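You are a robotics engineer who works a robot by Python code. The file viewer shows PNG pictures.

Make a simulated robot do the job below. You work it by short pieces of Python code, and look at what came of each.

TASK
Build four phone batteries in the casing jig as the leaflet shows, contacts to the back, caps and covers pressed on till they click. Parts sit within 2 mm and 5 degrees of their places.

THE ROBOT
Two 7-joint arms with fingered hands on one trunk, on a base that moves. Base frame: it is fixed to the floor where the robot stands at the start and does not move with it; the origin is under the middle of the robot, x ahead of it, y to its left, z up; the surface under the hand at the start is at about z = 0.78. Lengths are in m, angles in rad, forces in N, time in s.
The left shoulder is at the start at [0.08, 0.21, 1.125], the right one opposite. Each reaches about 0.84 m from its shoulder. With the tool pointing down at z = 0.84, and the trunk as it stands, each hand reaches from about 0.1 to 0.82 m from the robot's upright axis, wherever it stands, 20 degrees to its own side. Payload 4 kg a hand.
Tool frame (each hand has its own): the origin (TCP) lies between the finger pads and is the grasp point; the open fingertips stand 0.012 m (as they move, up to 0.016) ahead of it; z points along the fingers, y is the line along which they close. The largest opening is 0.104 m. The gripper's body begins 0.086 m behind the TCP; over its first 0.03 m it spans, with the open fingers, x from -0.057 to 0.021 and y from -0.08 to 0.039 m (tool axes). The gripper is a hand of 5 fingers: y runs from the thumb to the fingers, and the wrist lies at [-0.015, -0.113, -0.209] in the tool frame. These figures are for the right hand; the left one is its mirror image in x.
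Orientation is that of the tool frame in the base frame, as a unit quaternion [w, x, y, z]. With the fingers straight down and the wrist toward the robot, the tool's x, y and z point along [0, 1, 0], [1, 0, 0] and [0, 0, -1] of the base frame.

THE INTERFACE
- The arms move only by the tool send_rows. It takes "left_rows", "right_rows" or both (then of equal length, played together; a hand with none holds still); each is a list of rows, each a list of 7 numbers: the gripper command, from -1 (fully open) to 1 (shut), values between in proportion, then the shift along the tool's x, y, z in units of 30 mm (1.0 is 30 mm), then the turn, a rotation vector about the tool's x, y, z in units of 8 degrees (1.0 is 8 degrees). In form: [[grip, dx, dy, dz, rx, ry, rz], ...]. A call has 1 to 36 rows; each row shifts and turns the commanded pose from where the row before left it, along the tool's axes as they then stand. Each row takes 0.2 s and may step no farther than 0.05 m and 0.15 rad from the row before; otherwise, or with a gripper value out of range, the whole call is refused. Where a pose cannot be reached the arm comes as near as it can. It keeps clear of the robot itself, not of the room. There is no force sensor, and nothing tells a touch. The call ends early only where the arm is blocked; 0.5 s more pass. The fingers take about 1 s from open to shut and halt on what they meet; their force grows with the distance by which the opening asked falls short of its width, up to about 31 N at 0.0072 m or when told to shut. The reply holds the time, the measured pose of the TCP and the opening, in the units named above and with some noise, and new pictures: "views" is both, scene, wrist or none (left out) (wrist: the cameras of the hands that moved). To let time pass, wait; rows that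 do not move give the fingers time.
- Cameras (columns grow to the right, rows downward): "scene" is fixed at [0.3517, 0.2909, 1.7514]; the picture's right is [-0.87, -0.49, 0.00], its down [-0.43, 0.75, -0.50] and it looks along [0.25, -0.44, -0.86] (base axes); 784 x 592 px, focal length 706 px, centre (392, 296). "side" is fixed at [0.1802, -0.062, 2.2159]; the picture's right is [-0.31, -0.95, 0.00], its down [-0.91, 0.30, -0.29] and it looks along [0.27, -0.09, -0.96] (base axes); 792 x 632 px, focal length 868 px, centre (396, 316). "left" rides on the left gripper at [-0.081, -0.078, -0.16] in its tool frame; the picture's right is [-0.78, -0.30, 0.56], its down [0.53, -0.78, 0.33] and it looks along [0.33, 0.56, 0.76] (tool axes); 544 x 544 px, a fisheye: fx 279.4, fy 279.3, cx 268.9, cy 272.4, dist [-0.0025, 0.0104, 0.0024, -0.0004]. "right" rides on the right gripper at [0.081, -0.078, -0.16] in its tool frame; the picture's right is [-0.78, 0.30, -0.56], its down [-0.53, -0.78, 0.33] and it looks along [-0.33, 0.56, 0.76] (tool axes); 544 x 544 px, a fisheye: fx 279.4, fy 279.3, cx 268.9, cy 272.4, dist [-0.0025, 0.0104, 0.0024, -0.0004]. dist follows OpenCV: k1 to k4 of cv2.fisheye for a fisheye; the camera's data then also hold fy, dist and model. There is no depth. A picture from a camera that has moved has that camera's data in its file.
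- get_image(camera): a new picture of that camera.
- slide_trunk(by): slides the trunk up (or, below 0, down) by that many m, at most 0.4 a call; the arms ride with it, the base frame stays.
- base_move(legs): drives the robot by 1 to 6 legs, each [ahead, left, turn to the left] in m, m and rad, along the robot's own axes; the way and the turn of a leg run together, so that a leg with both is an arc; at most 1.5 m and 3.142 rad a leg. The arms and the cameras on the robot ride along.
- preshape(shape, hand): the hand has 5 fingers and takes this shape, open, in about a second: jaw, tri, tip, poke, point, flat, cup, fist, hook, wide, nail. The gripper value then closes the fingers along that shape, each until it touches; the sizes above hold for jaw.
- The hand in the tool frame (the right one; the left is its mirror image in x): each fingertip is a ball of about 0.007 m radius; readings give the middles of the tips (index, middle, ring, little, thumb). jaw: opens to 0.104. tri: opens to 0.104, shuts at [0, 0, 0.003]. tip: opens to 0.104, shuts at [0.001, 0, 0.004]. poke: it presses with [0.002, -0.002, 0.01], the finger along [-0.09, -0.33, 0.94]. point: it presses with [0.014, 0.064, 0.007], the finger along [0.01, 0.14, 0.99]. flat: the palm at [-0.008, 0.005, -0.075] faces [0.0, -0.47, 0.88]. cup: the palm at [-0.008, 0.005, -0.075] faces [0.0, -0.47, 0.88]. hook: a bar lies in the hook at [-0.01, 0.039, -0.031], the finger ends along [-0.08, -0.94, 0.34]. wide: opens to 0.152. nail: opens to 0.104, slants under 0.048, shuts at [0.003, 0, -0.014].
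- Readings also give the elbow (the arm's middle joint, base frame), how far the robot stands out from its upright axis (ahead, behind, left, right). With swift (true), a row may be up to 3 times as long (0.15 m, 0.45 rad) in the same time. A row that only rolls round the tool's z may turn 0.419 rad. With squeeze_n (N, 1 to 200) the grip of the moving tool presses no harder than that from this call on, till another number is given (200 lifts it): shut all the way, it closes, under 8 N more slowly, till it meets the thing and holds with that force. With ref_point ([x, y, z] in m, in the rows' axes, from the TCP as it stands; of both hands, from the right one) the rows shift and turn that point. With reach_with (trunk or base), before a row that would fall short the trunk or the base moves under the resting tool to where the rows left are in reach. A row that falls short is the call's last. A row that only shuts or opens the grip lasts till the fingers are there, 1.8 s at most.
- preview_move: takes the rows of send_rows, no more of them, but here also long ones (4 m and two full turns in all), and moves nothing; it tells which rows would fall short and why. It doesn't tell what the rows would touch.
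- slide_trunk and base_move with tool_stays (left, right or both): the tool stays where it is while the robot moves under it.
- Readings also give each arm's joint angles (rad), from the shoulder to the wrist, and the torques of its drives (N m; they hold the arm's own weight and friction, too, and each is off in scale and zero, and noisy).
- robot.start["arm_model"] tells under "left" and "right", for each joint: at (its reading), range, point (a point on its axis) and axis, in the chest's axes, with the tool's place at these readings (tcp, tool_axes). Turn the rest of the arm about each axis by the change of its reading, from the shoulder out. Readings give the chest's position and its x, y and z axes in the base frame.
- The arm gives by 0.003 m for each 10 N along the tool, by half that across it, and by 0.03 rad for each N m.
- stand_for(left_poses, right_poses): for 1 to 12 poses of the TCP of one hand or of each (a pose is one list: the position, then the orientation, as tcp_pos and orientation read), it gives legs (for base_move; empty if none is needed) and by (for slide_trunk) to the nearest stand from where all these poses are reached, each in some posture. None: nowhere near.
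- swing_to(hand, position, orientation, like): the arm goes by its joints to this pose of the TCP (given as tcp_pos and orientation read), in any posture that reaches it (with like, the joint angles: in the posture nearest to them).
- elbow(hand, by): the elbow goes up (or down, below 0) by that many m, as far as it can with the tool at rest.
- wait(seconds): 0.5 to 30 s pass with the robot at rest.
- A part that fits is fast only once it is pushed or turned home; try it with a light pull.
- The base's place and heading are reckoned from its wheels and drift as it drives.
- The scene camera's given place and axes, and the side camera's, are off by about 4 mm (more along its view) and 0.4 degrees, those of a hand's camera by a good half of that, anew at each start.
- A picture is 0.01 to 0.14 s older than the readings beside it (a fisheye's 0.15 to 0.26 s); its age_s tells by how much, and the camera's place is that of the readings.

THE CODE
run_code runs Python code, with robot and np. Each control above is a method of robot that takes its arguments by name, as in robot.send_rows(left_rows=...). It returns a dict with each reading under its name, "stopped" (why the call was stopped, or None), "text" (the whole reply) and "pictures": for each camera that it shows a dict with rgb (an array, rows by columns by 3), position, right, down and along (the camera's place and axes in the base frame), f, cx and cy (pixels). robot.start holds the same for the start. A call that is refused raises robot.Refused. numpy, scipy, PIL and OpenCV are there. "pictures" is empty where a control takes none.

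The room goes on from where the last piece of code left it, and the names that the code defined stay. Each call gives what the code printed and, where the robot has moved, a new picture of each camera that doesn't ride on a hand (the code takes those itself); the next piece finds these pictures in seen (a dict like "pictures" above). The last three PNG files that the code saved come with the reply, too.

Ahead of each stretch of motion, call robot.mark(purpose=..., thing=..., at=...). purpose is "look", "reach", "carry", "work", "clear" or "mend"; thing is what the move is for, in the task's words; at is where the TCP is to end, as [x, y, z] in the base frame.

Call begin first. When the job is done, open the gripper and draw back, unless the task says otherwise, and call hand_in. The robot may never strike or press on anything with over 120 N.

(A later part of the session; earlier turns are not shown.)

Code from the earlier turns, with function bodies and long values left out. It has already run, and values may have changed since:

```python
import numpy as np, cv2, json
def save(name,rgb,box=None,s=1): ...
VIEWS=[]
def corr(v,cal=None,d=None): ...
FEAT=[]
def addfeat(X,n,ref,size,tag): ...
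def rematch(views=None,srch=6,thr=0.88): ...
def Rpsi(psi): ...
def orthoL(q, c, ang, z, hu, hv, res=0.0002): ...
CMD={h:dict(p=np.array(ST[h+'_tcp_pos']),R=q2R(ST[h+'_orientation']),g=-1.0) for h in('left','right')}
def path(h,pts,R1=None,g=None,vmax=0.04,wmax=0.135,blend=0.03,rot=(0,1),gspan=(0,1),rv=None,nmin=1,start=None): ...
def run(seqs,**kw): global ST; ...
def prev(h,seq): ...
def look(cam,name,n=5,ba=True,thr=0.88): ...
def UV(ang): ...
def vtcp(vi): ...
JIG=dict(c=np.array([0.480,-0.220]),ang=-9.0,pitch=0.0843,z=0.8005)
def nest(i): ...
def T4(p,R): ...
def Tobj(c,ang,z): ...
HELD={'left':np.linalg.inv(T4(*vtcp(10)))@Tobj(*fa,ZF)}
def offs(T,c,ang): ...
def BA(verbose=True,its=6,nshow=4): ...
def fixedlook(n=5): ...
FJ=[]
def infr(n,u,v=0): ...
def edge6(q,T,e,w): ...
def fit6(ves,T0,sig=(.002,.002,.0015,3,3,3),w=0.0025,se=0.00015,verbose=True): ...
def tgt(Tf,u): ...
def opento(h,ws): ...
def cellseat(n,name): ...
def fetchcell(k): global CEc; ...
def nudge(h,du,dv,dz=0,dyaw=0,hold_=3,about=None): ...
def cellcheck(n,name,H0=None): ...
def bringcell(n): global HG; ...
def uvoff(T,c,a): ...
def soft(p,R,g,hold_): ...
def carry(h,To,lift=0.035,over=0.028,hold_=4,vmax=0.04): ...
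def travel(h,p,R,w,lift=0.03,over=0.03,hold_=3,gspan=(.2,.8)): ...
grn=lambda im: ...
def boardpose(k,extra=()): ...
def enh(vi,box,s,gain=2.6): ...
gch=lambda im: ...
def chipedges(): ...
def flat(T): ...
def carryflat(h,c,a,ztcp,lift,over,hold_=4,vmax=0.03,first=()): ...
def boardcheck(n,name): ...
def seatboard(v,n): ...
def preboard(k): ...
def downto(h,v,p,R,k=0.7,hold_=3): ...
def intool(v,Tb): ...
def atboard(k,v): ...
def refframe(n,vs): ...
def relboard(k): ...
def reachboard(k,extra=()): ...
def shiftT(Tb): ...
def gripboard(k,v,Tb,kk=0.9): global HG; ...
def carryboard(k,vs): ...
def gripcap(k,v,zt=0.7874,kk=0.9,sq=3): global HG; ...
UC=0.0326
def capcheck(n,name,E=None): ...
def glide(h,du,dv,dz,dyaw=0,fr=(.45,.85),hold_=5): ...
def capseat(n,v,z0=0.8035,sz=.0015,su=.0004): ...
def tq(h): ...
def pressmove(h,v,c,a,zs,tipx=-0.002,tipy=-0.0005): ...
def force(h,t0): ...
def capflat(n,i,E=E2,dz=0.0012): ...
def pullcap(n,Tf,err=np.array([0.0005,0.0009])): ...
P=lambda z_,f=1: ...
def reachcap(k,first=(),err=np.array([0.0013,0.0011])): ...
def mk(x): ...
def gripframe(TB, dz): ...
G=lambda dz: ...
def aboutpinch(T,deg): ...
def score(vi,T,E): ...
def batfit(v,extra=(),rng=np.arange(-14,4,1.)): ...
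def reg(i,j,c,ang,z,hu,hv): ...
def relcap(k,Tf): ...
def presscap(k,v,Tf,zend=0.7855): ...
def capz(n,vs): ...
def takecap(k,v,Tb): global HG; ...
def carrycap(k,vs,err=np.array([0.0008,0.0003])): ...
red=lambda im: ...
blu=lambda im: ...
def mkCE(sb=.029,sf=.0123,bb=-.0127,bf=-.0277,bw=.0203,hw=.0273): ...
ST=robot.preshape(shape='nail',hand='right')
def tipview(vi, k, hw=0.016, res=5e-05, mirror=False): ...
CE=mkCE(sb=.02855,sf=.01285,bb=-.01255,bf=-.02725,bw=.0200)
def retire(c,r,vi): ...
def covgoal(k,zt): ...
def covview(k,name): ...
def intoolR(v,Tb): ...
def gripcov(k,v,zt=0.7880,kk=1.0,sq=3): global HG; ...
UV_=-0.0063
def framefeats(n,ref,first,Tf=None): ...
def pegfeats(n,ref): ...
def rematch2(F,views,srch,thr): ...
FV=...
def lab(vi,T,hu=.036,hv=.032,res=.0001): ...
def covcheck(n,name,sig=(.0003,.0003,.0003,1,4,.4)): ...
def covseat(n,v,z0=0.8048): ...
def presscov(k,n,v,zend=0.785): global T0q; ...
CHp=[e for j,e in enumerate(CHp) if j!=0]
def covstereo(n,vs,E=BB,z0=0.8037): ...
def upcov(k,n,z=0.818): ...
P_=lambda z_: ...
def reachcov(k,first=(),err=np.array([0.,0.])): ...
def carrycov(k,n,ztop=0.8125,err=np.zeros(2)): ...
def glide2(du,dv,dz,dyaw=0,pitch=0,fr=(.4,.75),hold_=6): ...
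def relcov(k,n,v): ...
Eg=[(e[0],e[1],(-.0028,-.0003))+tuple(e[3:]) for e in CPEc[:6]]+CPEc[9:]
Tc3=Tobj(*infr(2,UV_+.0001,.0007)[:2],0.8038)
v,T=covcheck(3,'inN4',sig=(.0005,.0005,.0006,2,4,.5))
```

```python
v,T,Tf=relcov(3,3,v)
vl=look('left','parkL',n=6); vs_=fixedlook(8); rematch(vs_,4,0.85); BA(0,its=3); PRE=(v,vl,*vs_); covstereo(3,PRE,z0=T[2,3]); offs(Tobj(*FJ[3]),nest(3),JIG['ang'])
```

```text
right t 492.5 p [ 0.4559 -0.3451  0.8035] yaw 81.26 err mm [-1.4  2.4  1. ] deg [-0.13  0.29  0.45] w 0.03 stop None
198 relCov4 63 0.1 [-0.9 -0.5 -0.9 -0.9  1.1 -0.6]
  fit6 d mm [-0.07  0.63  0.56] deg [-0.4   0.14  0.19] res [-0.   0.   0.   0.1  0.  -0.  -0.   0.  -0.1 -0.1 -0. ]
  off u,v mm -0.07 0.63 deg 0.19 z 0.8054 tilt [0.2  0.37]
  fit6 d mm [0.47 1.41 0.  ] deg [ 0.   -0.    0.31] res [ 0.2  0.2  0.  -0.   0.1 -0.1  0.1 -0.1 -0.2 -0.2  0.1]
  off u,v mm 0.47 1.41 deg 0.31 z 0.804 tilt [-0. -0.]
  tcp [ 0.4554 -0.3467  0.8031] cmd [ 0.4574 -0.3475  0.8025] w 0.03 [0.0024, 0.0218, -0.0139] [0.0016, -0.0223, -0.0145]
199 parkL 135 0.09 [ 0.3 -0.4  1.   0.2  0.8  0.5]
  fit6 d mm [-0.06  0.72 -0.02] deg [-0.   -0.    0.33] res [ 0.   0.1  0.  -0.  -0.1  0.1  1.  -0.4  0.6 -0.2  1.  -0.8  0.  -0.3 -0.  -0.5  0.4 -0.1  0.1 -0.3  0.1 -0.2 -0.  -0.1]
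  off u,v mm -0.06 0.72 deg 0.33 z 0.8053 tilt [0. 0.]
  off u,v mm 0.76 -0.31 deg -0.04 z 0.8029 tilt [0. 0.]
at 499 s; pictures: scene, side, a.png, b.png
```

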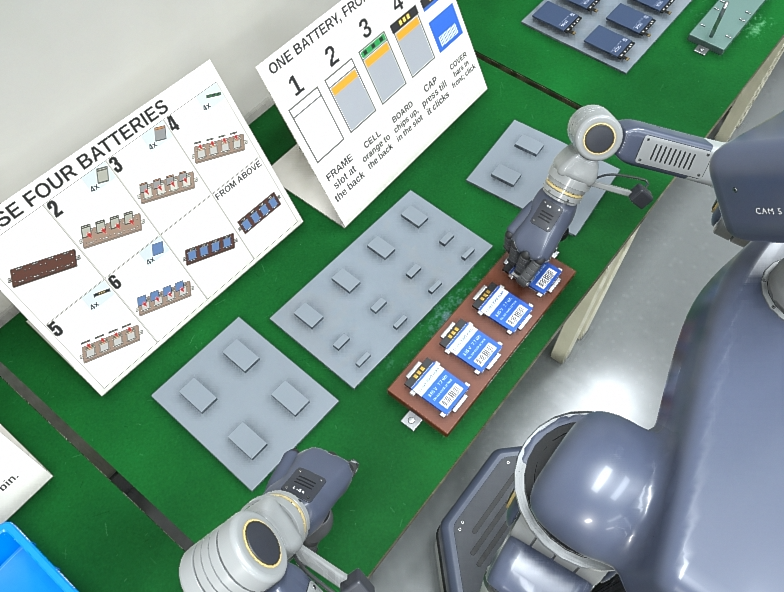

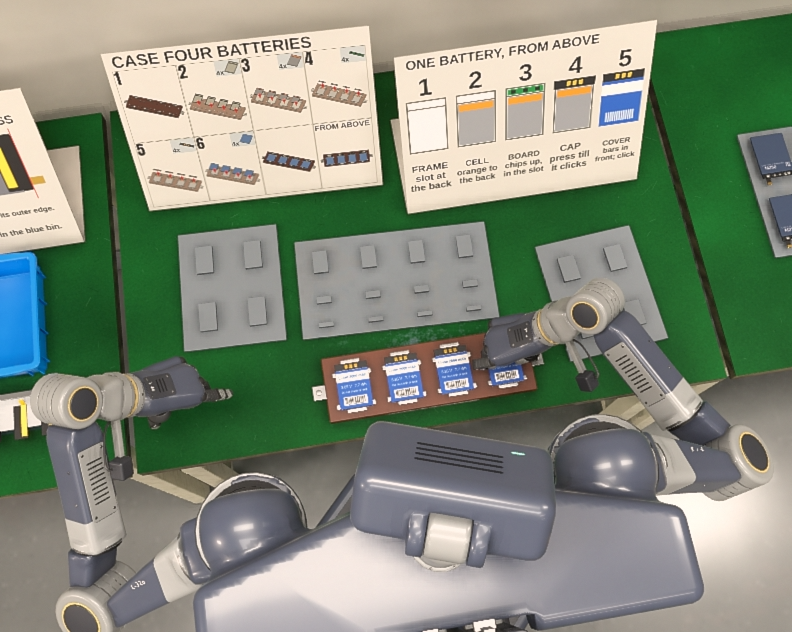

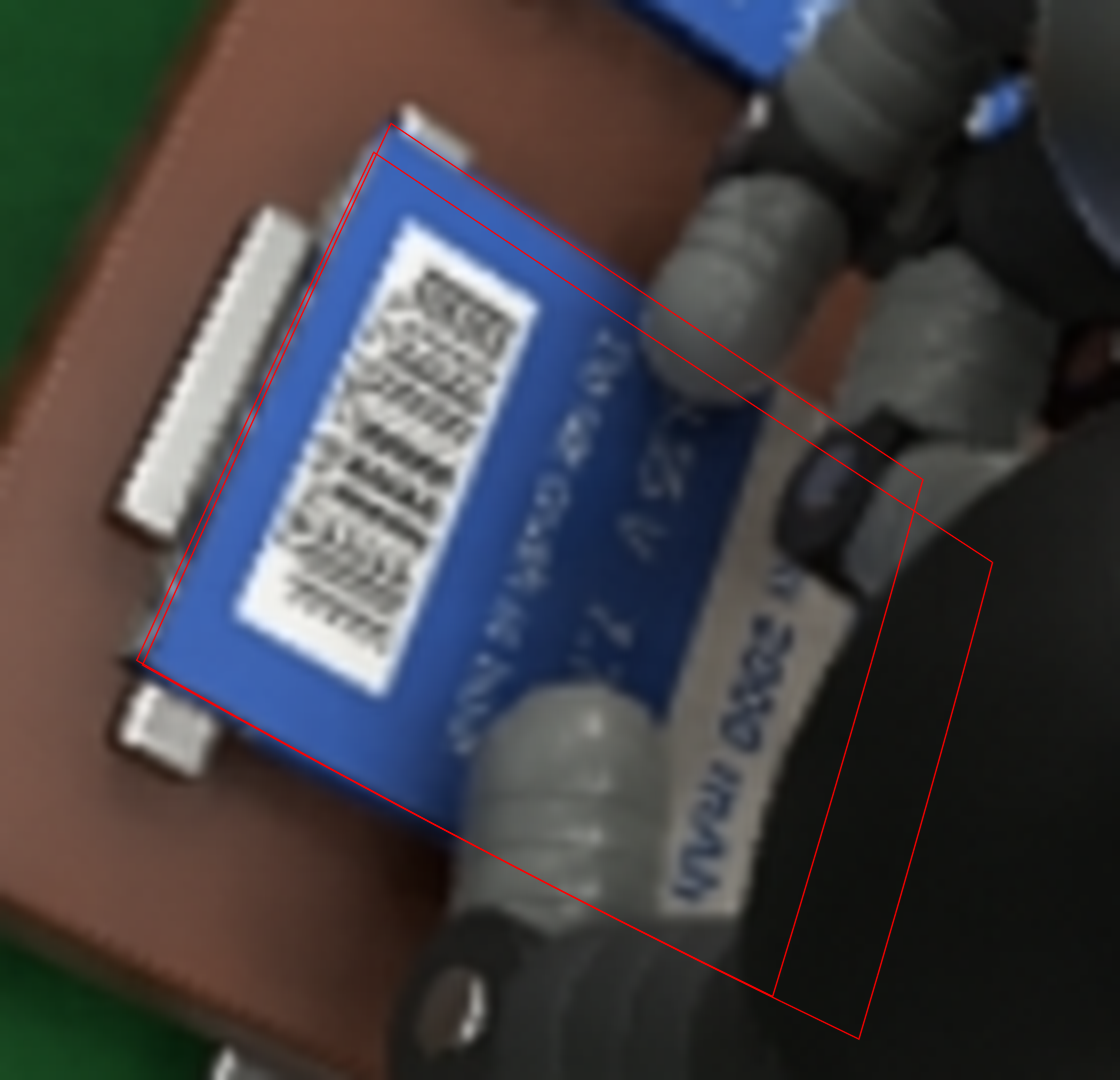

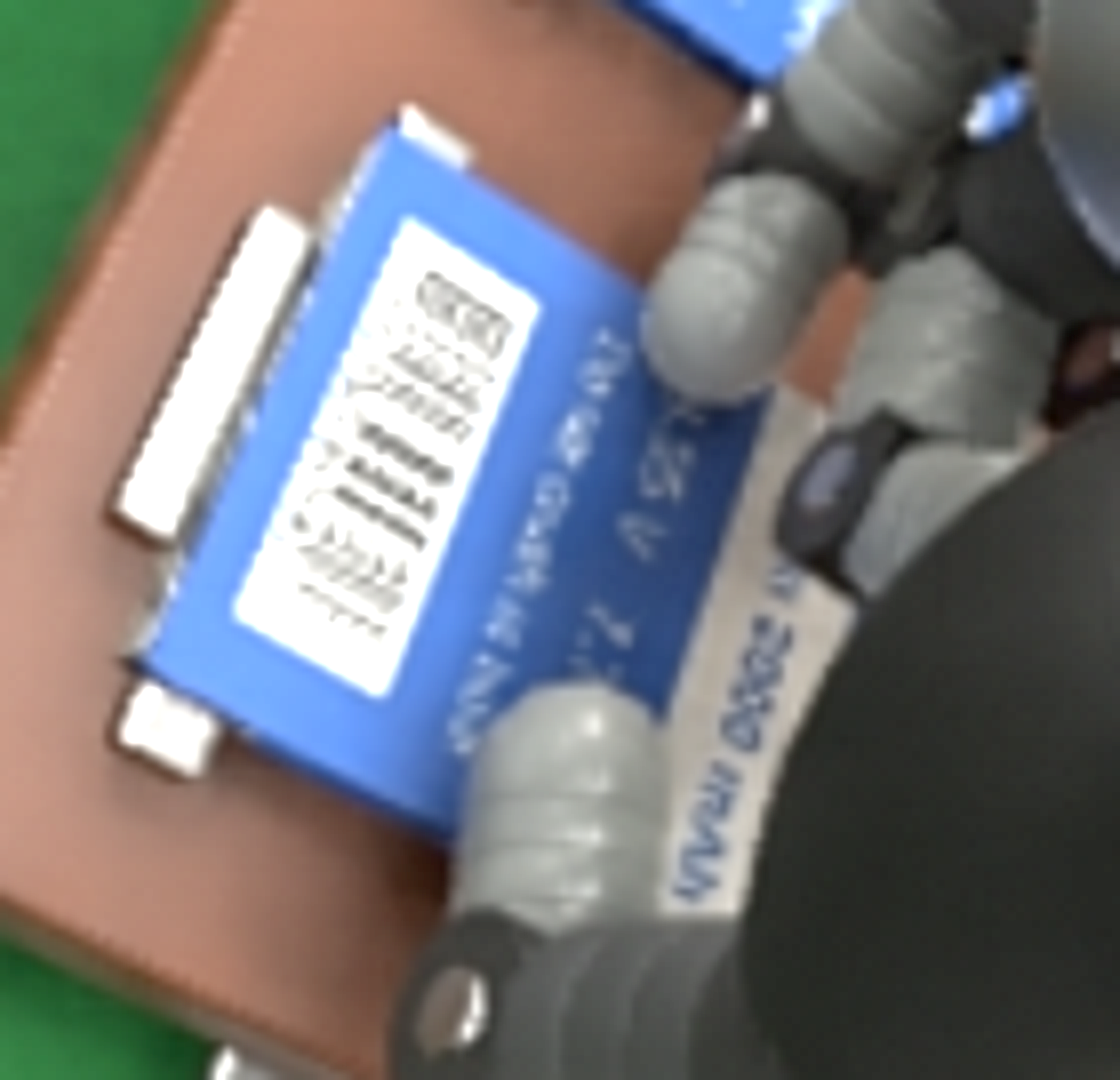

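```python
v,T,Tf=presscov(3,3,v,zend=0.7838)
```

```text
right t 502.1 p [ 0.4585 -0.3466  0.7954] yaw 81.17 err mm [-0.2  0.9 11.6] deg [ 0.12 -0.11  0.35] w 0.0299 stop None
202 prsCov4 62 0.09 [-2.6 -0.9 -0.6 -0.2 -0.8  0.1]
  fit6 d mm [-0.49  0.73  0.02] deg [-0.41  0.25  0.35] res [-0.   0.  -0.   0.   0.   0.   0.   0.  -0.  -0.1 -0. ]
  off u,v mm -0.49 0.73 deg 0.35 z 0.804 tilt [0.32 0.37]
  fit6 d mm [-0.47  0.81 -0.  ] deg [-0.    0.    0.52] res [-0.1 -0.   0.   0.1  0.   0.   0.   0.1  0.  -0.1 -0.1]
  off u,v mm -0.47 0.81 deg 0.52 z 0.804 tilt [0. 0.]
  tcp [ 0.4579 -0.346   0.7956] cmd [ 0.4587 -0.3476  0.7838] w 0.0299 [0.0022, 0.0212, -0.0144] [0.0014, -0.0234, -0.0158]
  F [ -0.4   3.1 -24. ] Fz only -22.7 res [ 0.02 -0.13  0.04  0.15 -0.29 -0.12 -0.06]
at 503 s; pictures: scene, side, a.png, b.png
```

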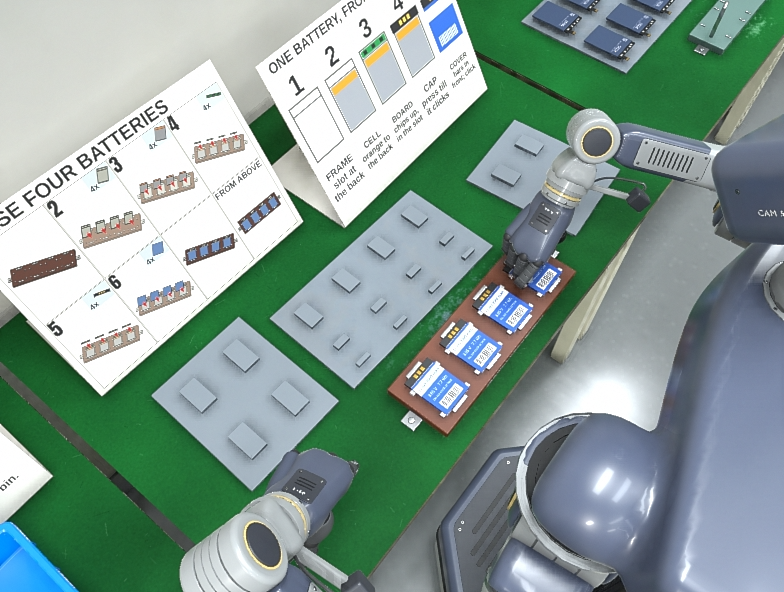

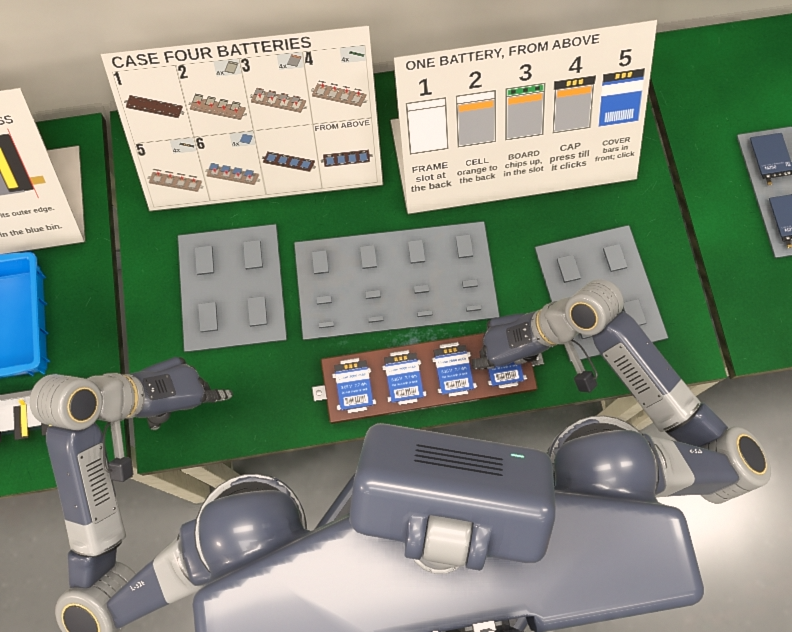

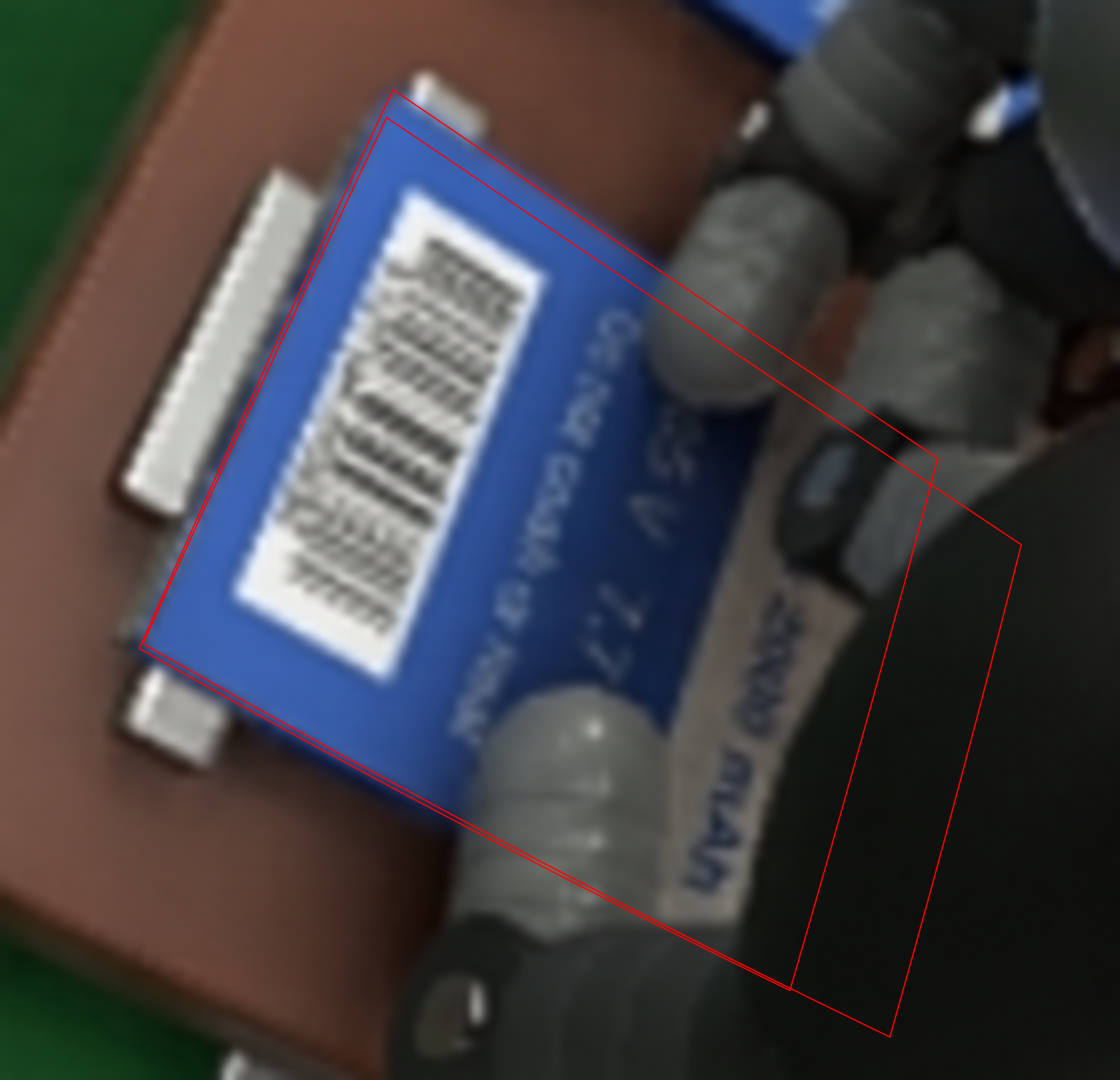

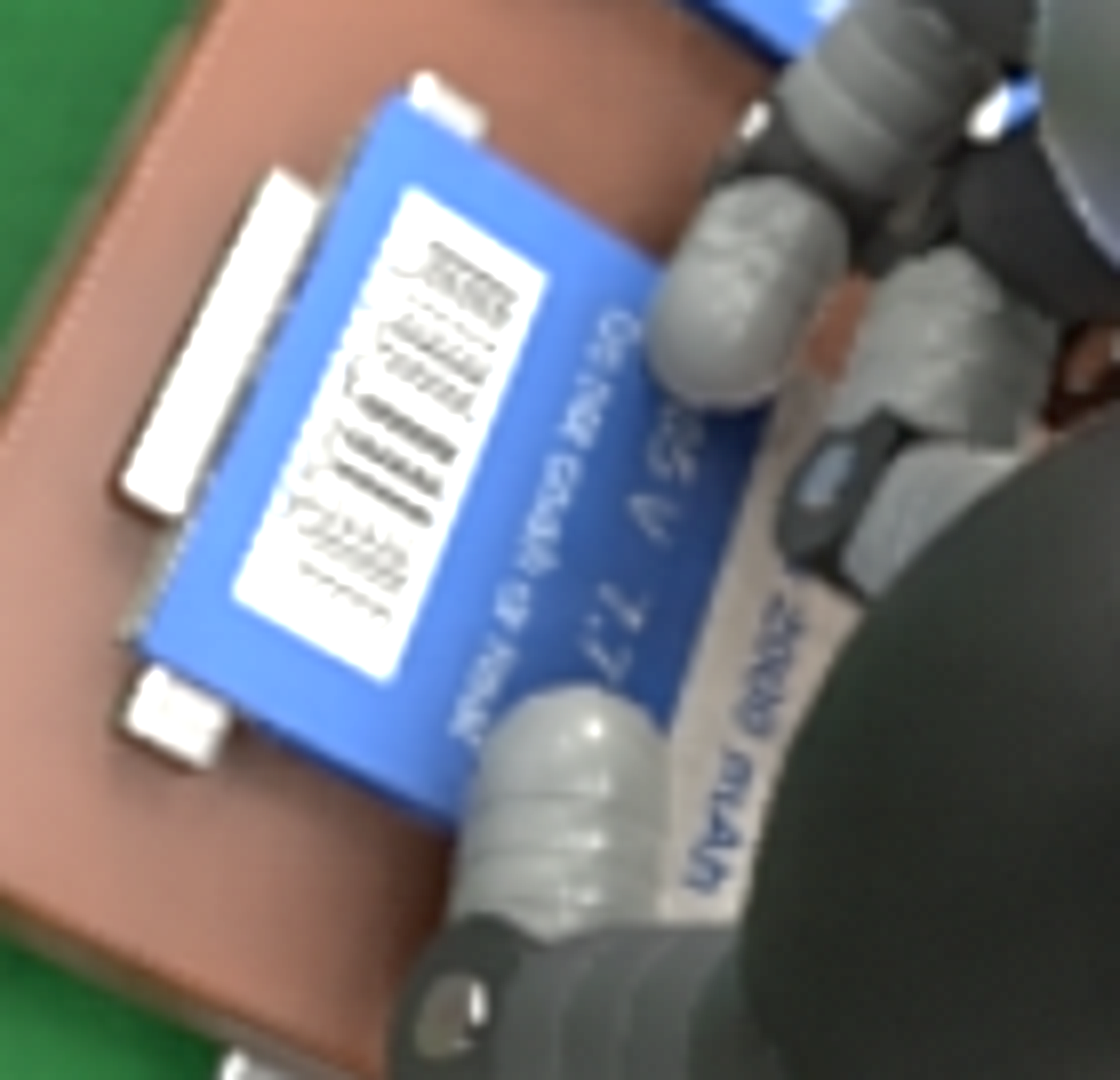

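```python
v,T=upcov(3,3)
Tf=fit6([(v,CHp)],Tobj(*infr(3,UV_)[:2],0.8040),sig=(.002,.002,.00001,.01,.01,1),se=0.0001); offs(Tf,*infr(3,UV_)[:2])
T_=fit6([(v,Eg)],Tobj(*FJ[3])@T4([UC,0,.0012],np.eye(3)),sig=(.002,.002,.00001,.01,.01,.05),se=0.0001,verbose=False); print('cap',end=''); offs(T_,*infr(3,UC)[:2])
vs_=fixedlook(8); rematch(vs_,4,0.85); BA(0,its=3); covstereo(3,(v,v+1,*vs_));
```

```text
right t 504.4 p [ 0.4574 -0.3469  0.8187] yaw 81.20 err mm [-1.3  0.7  0.7] deg [-0.19  0.19  0.39] w 0.0329 stop None
203 upCov4 70 0.1 [ 0.   0.2 -0.1 -0.1  0.4 -0.1]
204 parkL 139 0.09 [ 0.3 -0.4  1.   0.1  0.8  0.5]
  fit6 d mm [-0.27  1.11 -0.3 ] deg [-0.   -0.    0.41] res [-0.1  0.1  0.1  0.1  0.1  0.   0.   0.  -0.1 -0.1 -0. ]
  off u,v mm -0.27 1.11 deg 0.41 z 0.8037 tilt [-0.  0.]
  fit6 d mm [-0.21  1.15 -0.04] deg [-0.  -0.   0.4] res [ 0.  -0.   0.1 -0.1 -0.   0.   1.  -0.9  0.2 -0.3  0.2 -1.8]
  off u,v mm -0.21 1.15 deg 0.4 z 0.8037 tilt [-0.  0.]
  fit6 d mm [-0.37  0.98 -0.  ] deg [-0.    0.    0.46] res [-0.1 -0.   0.   0.   0.1  0.   0.   0.1 -0.  -0.1 -0.1]
  off u,v mm -0.37 0.98 deg 0.46 z 0.804 tilt [0. 0.]
cap  off u,v mm -0.8 0.91 deg -0.0 z 0.8041 tilt [0. 0.]
  fit6 d mm [-0.39  0.89  0.49] deg [-0.   -0.    0.38] res [ 0.   0.   0.  -0.1 -0.   0.1  1.  -0.9  0.3 -0.3  1.  -0.8  0.1 -0.4  0.1 -0.5  0.4 -0.1  0.2 -0.3  0.3 -0.4  0.  -0.1]
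  off u,v mm -0.39 0.89 deg 0.38 z 0.8042 tilt [-0.  0.]
at 511 s; pictures: scene, side, a.png
```

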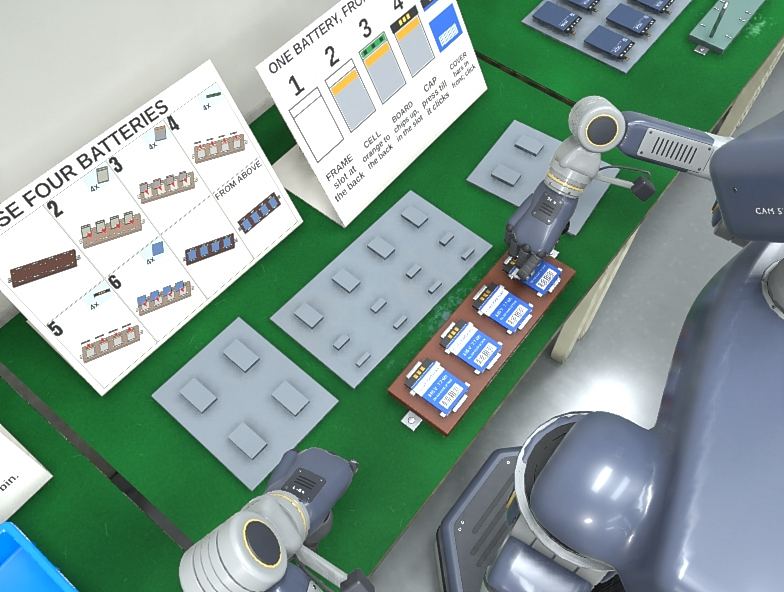

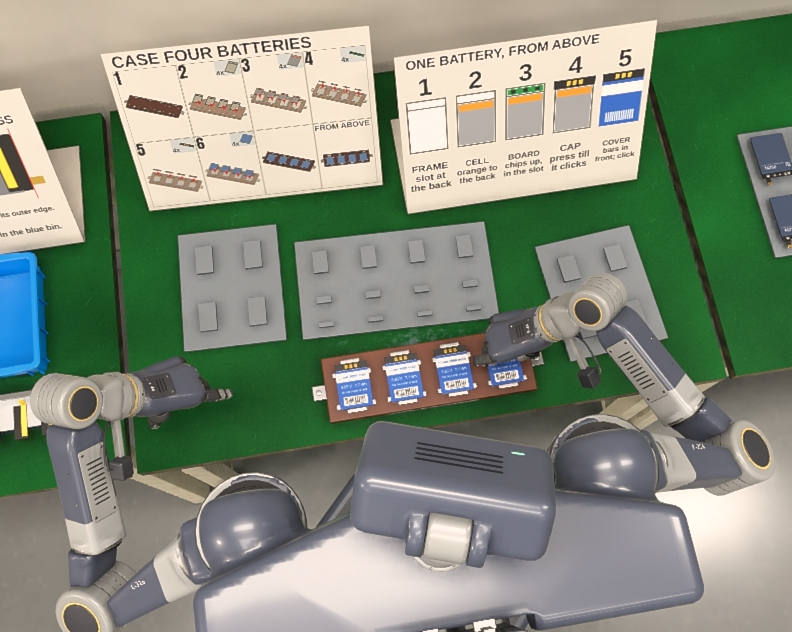

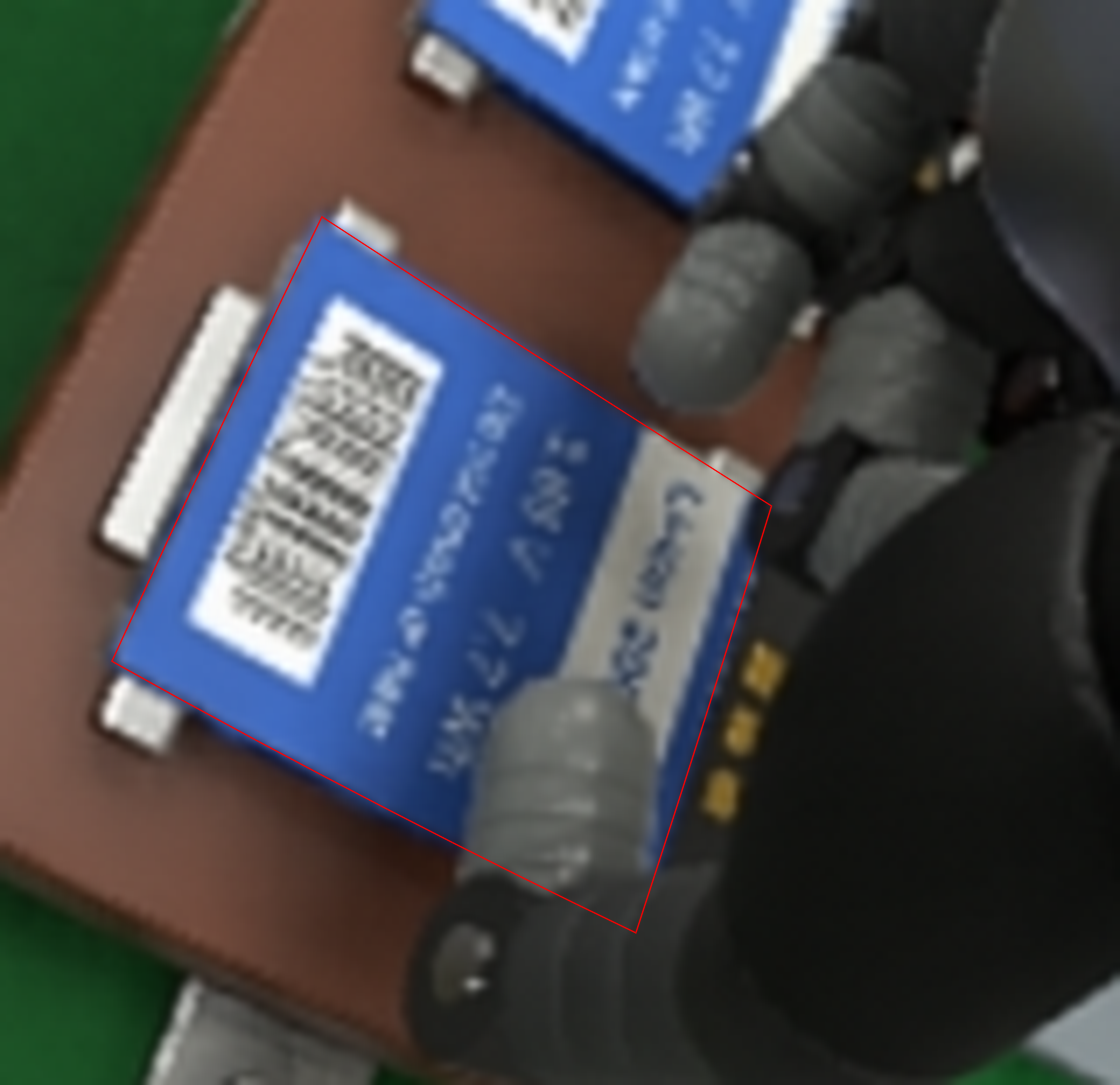

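```python
RP=np.array([0.50,-0.50,0.92]); robot.mark(purpose='clear',thing='the finished batteries',at=RP.tolist())
s=path('right',[CMD['right']['p']+[0,0,0.05],RP],Rpsi(78),-1,blend=0.05,gspan=(.25,.9),rot=(.3,1)); s+=[s[-1]]*2
prev('right',s); run({'right':s},squeeze_n=200)
v=look('right','end'); vl=look('left','endL',n=6); vs_=fixedlook(8); rematch(vs_,4,0.85); BA(0,its=3)
for n in range(4):
    T_=fit6([(i,CE) for i in (v,vl,*vs_)],Tobj(*infr(n,UV_)[:2],0.8038),sig=(.002,.002,.003,1,1,1),se=0.0001,verbose=False)
    print(n,'cover vs nest',end=''); offs(T_,nest(n)-0.0061*UV(JIG['ang'])[0][:2],JIG['ang'])
ims=[orthoL(corr(i),JIG['c'],JIG['ang'],0.803,0.06,0.19,0.00025) for i in (v,*vs_)]
save('a.png',np.vstack(ims)); save('b.png',enh(v,(0,0,544,544),2,1.2))
print(ST['left_gripper_width'],ST['right_gripper_width'])
```

```text
every row is in reach
right fingertips at the last pose, as now bent (base frame): [[0.503, -0.476, 0.933], [0.508, -0.505, 0.967], [0.523, -0.511, 0.975], [0.534, -0.514, 0.982], [0.493, -0.521, 0.935]]
right t 513.6 p [ 0.5012 -0.4974  0.921 ] yaw 78.54 err mm [1.2 2.6 1. ] deg [-0.09 -0.15  0.54] w 0.0952 stop None
207 end 123 0.13 [-0.5 -0.4 -0.7 -0.4 -0.3 -0.4]
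208 endL 140 0.09 [ 0.   2.7 -0.1  0.5 -1.1 -0.2]
0 cover vs nest  off u,v mm 0.35 -0.28 deg -0.36 z 0.804 tilt [-0.62  0.9 ]
1 cover vs nest  off u,v mm -0.24 0.07 deg 0.14 z 0.804 tilt [-0.39  1.04]
2 cover vs nest  off u,v mm -0.1 0.44 deg 0.08 z 0.804 tilt [-0.55  0.49]
3 cover vs nest  off u,v mm 0.14 0.68 deg 0.28 z 0.8041 tilt [-0.16  0.42]
0.0955 0.0952
at 521 s; pictures: scene, side, a.png, b.png
```

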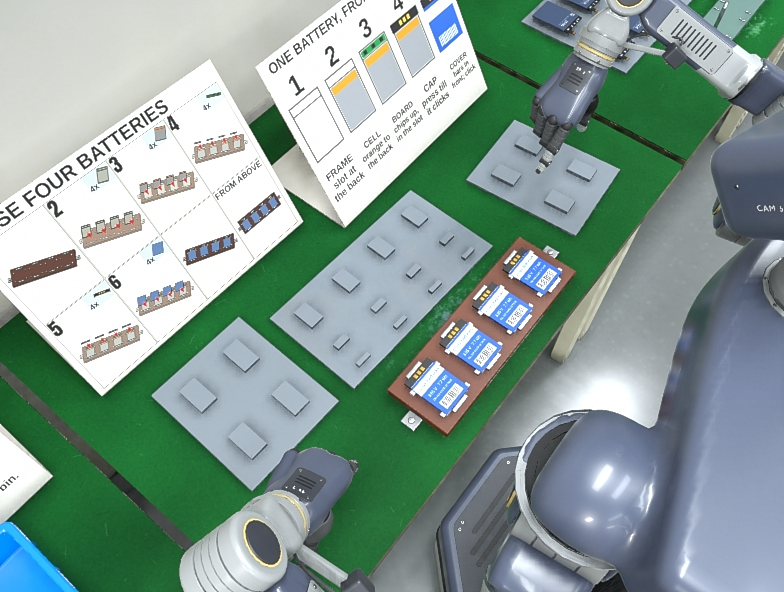

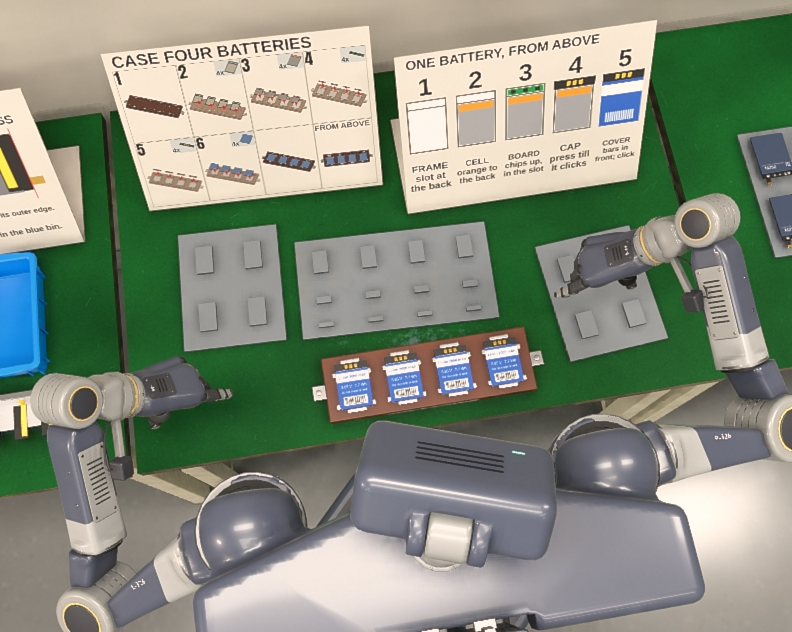

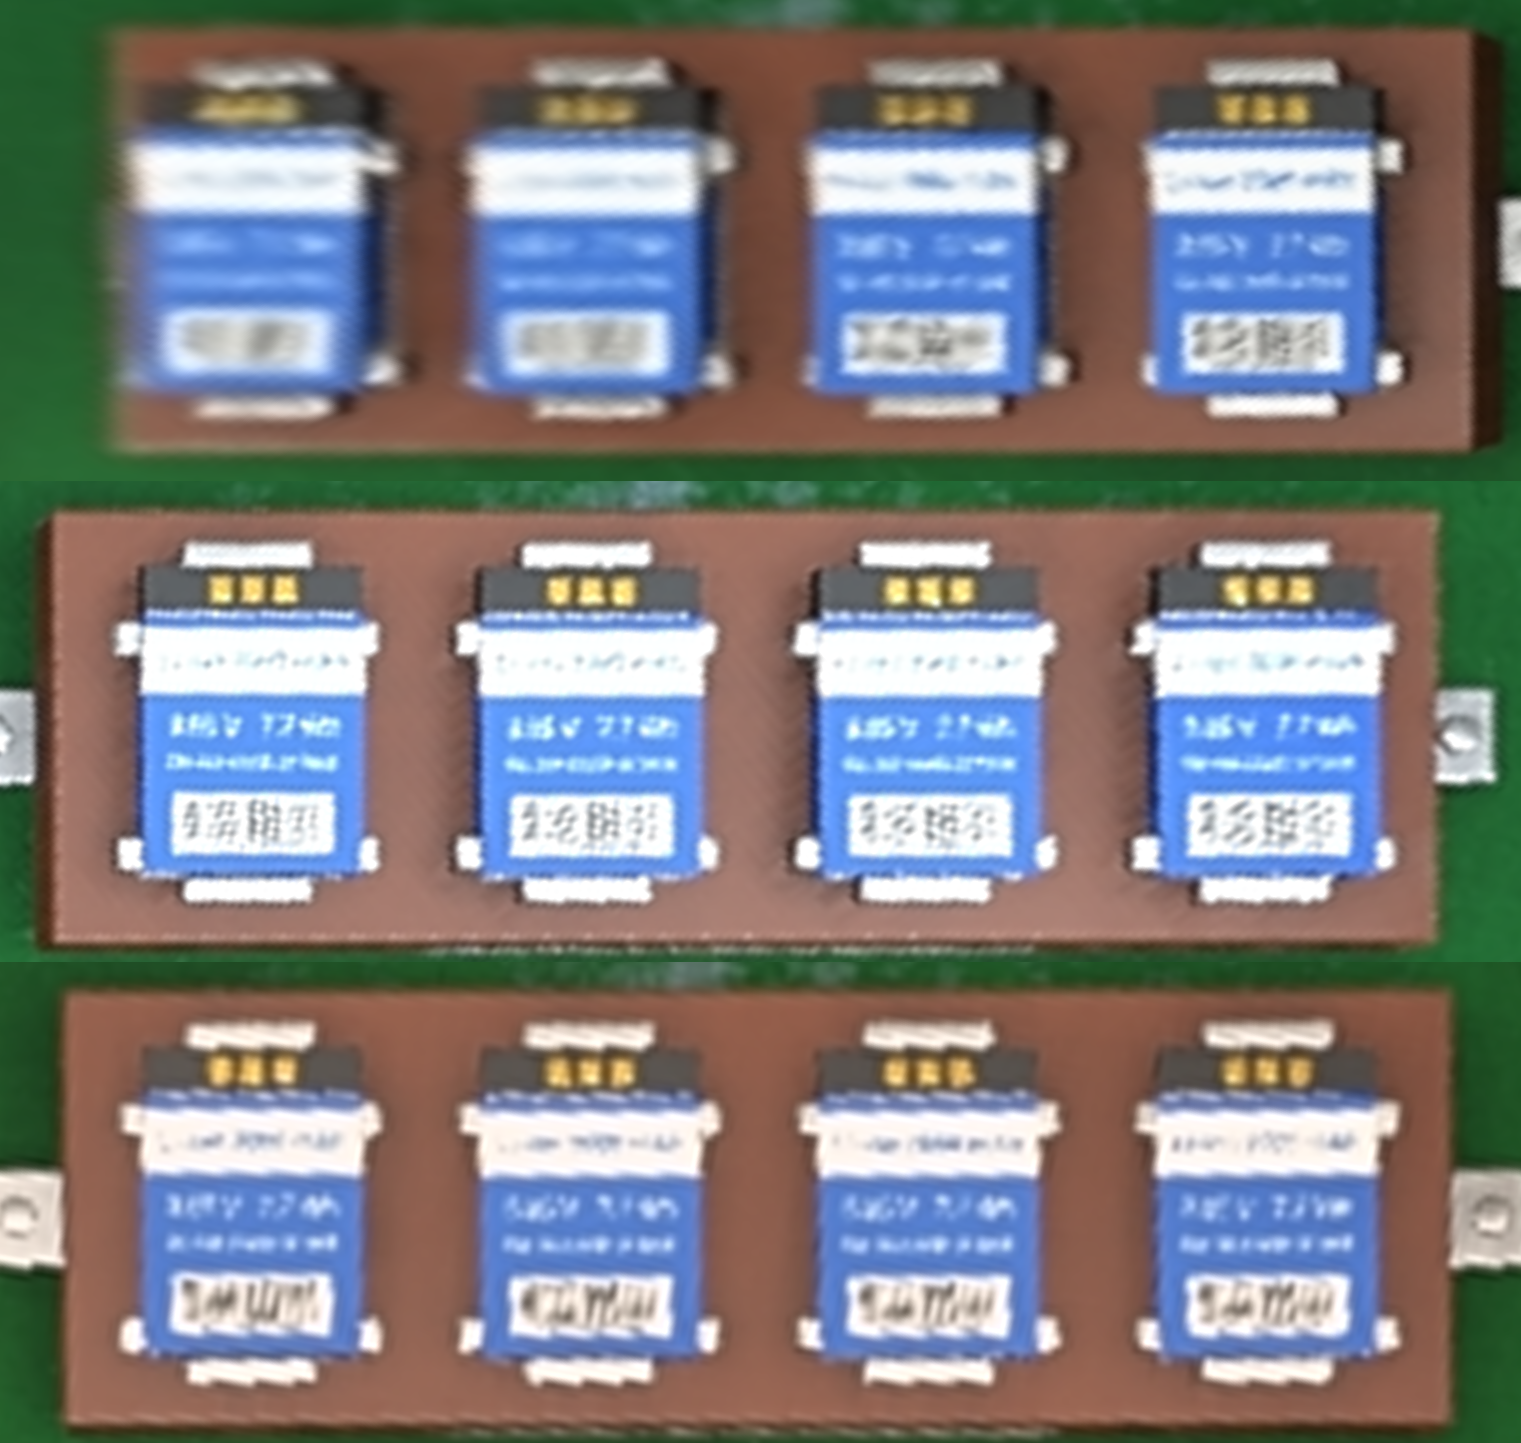

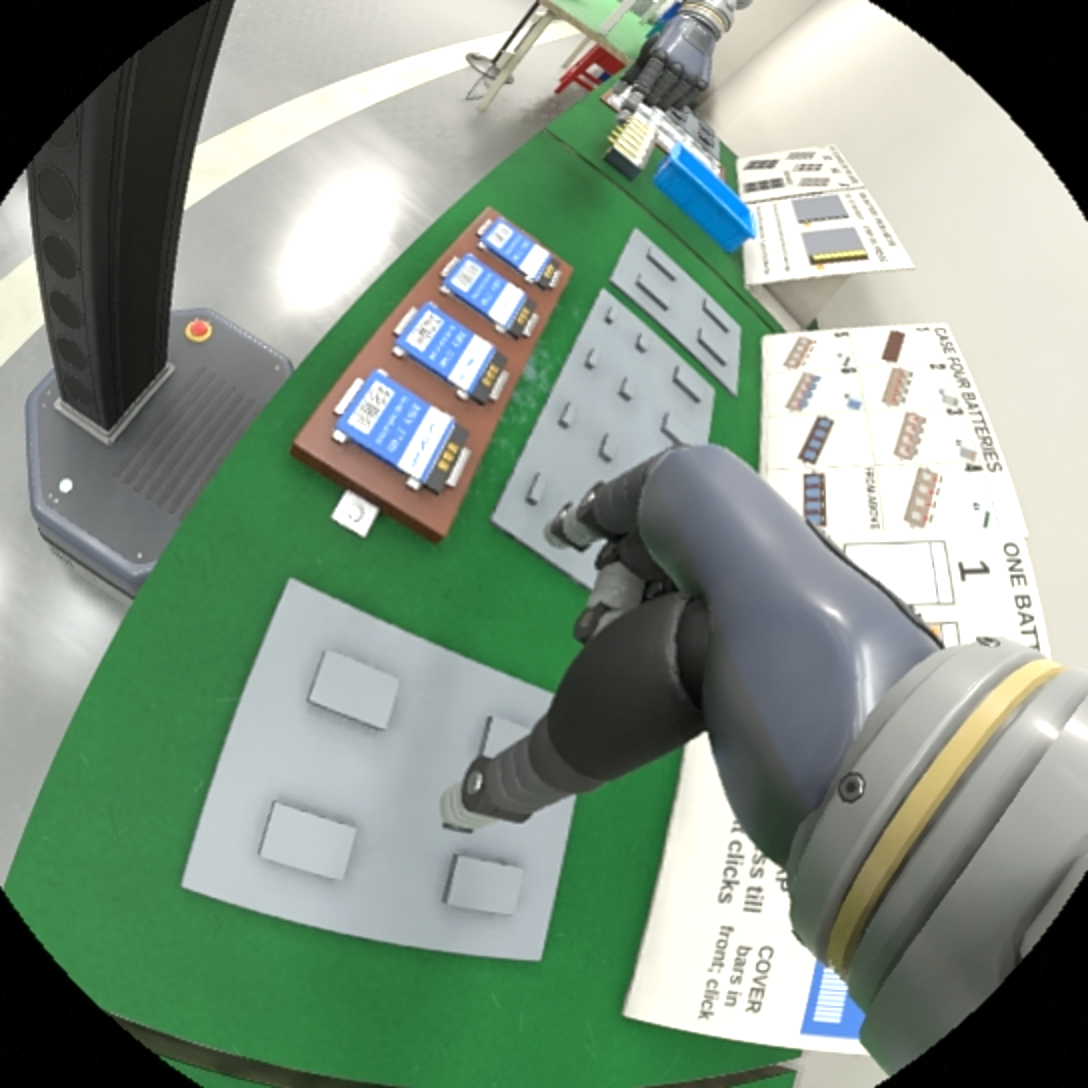

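Request:
hand_in()

```text
Handed in.
```

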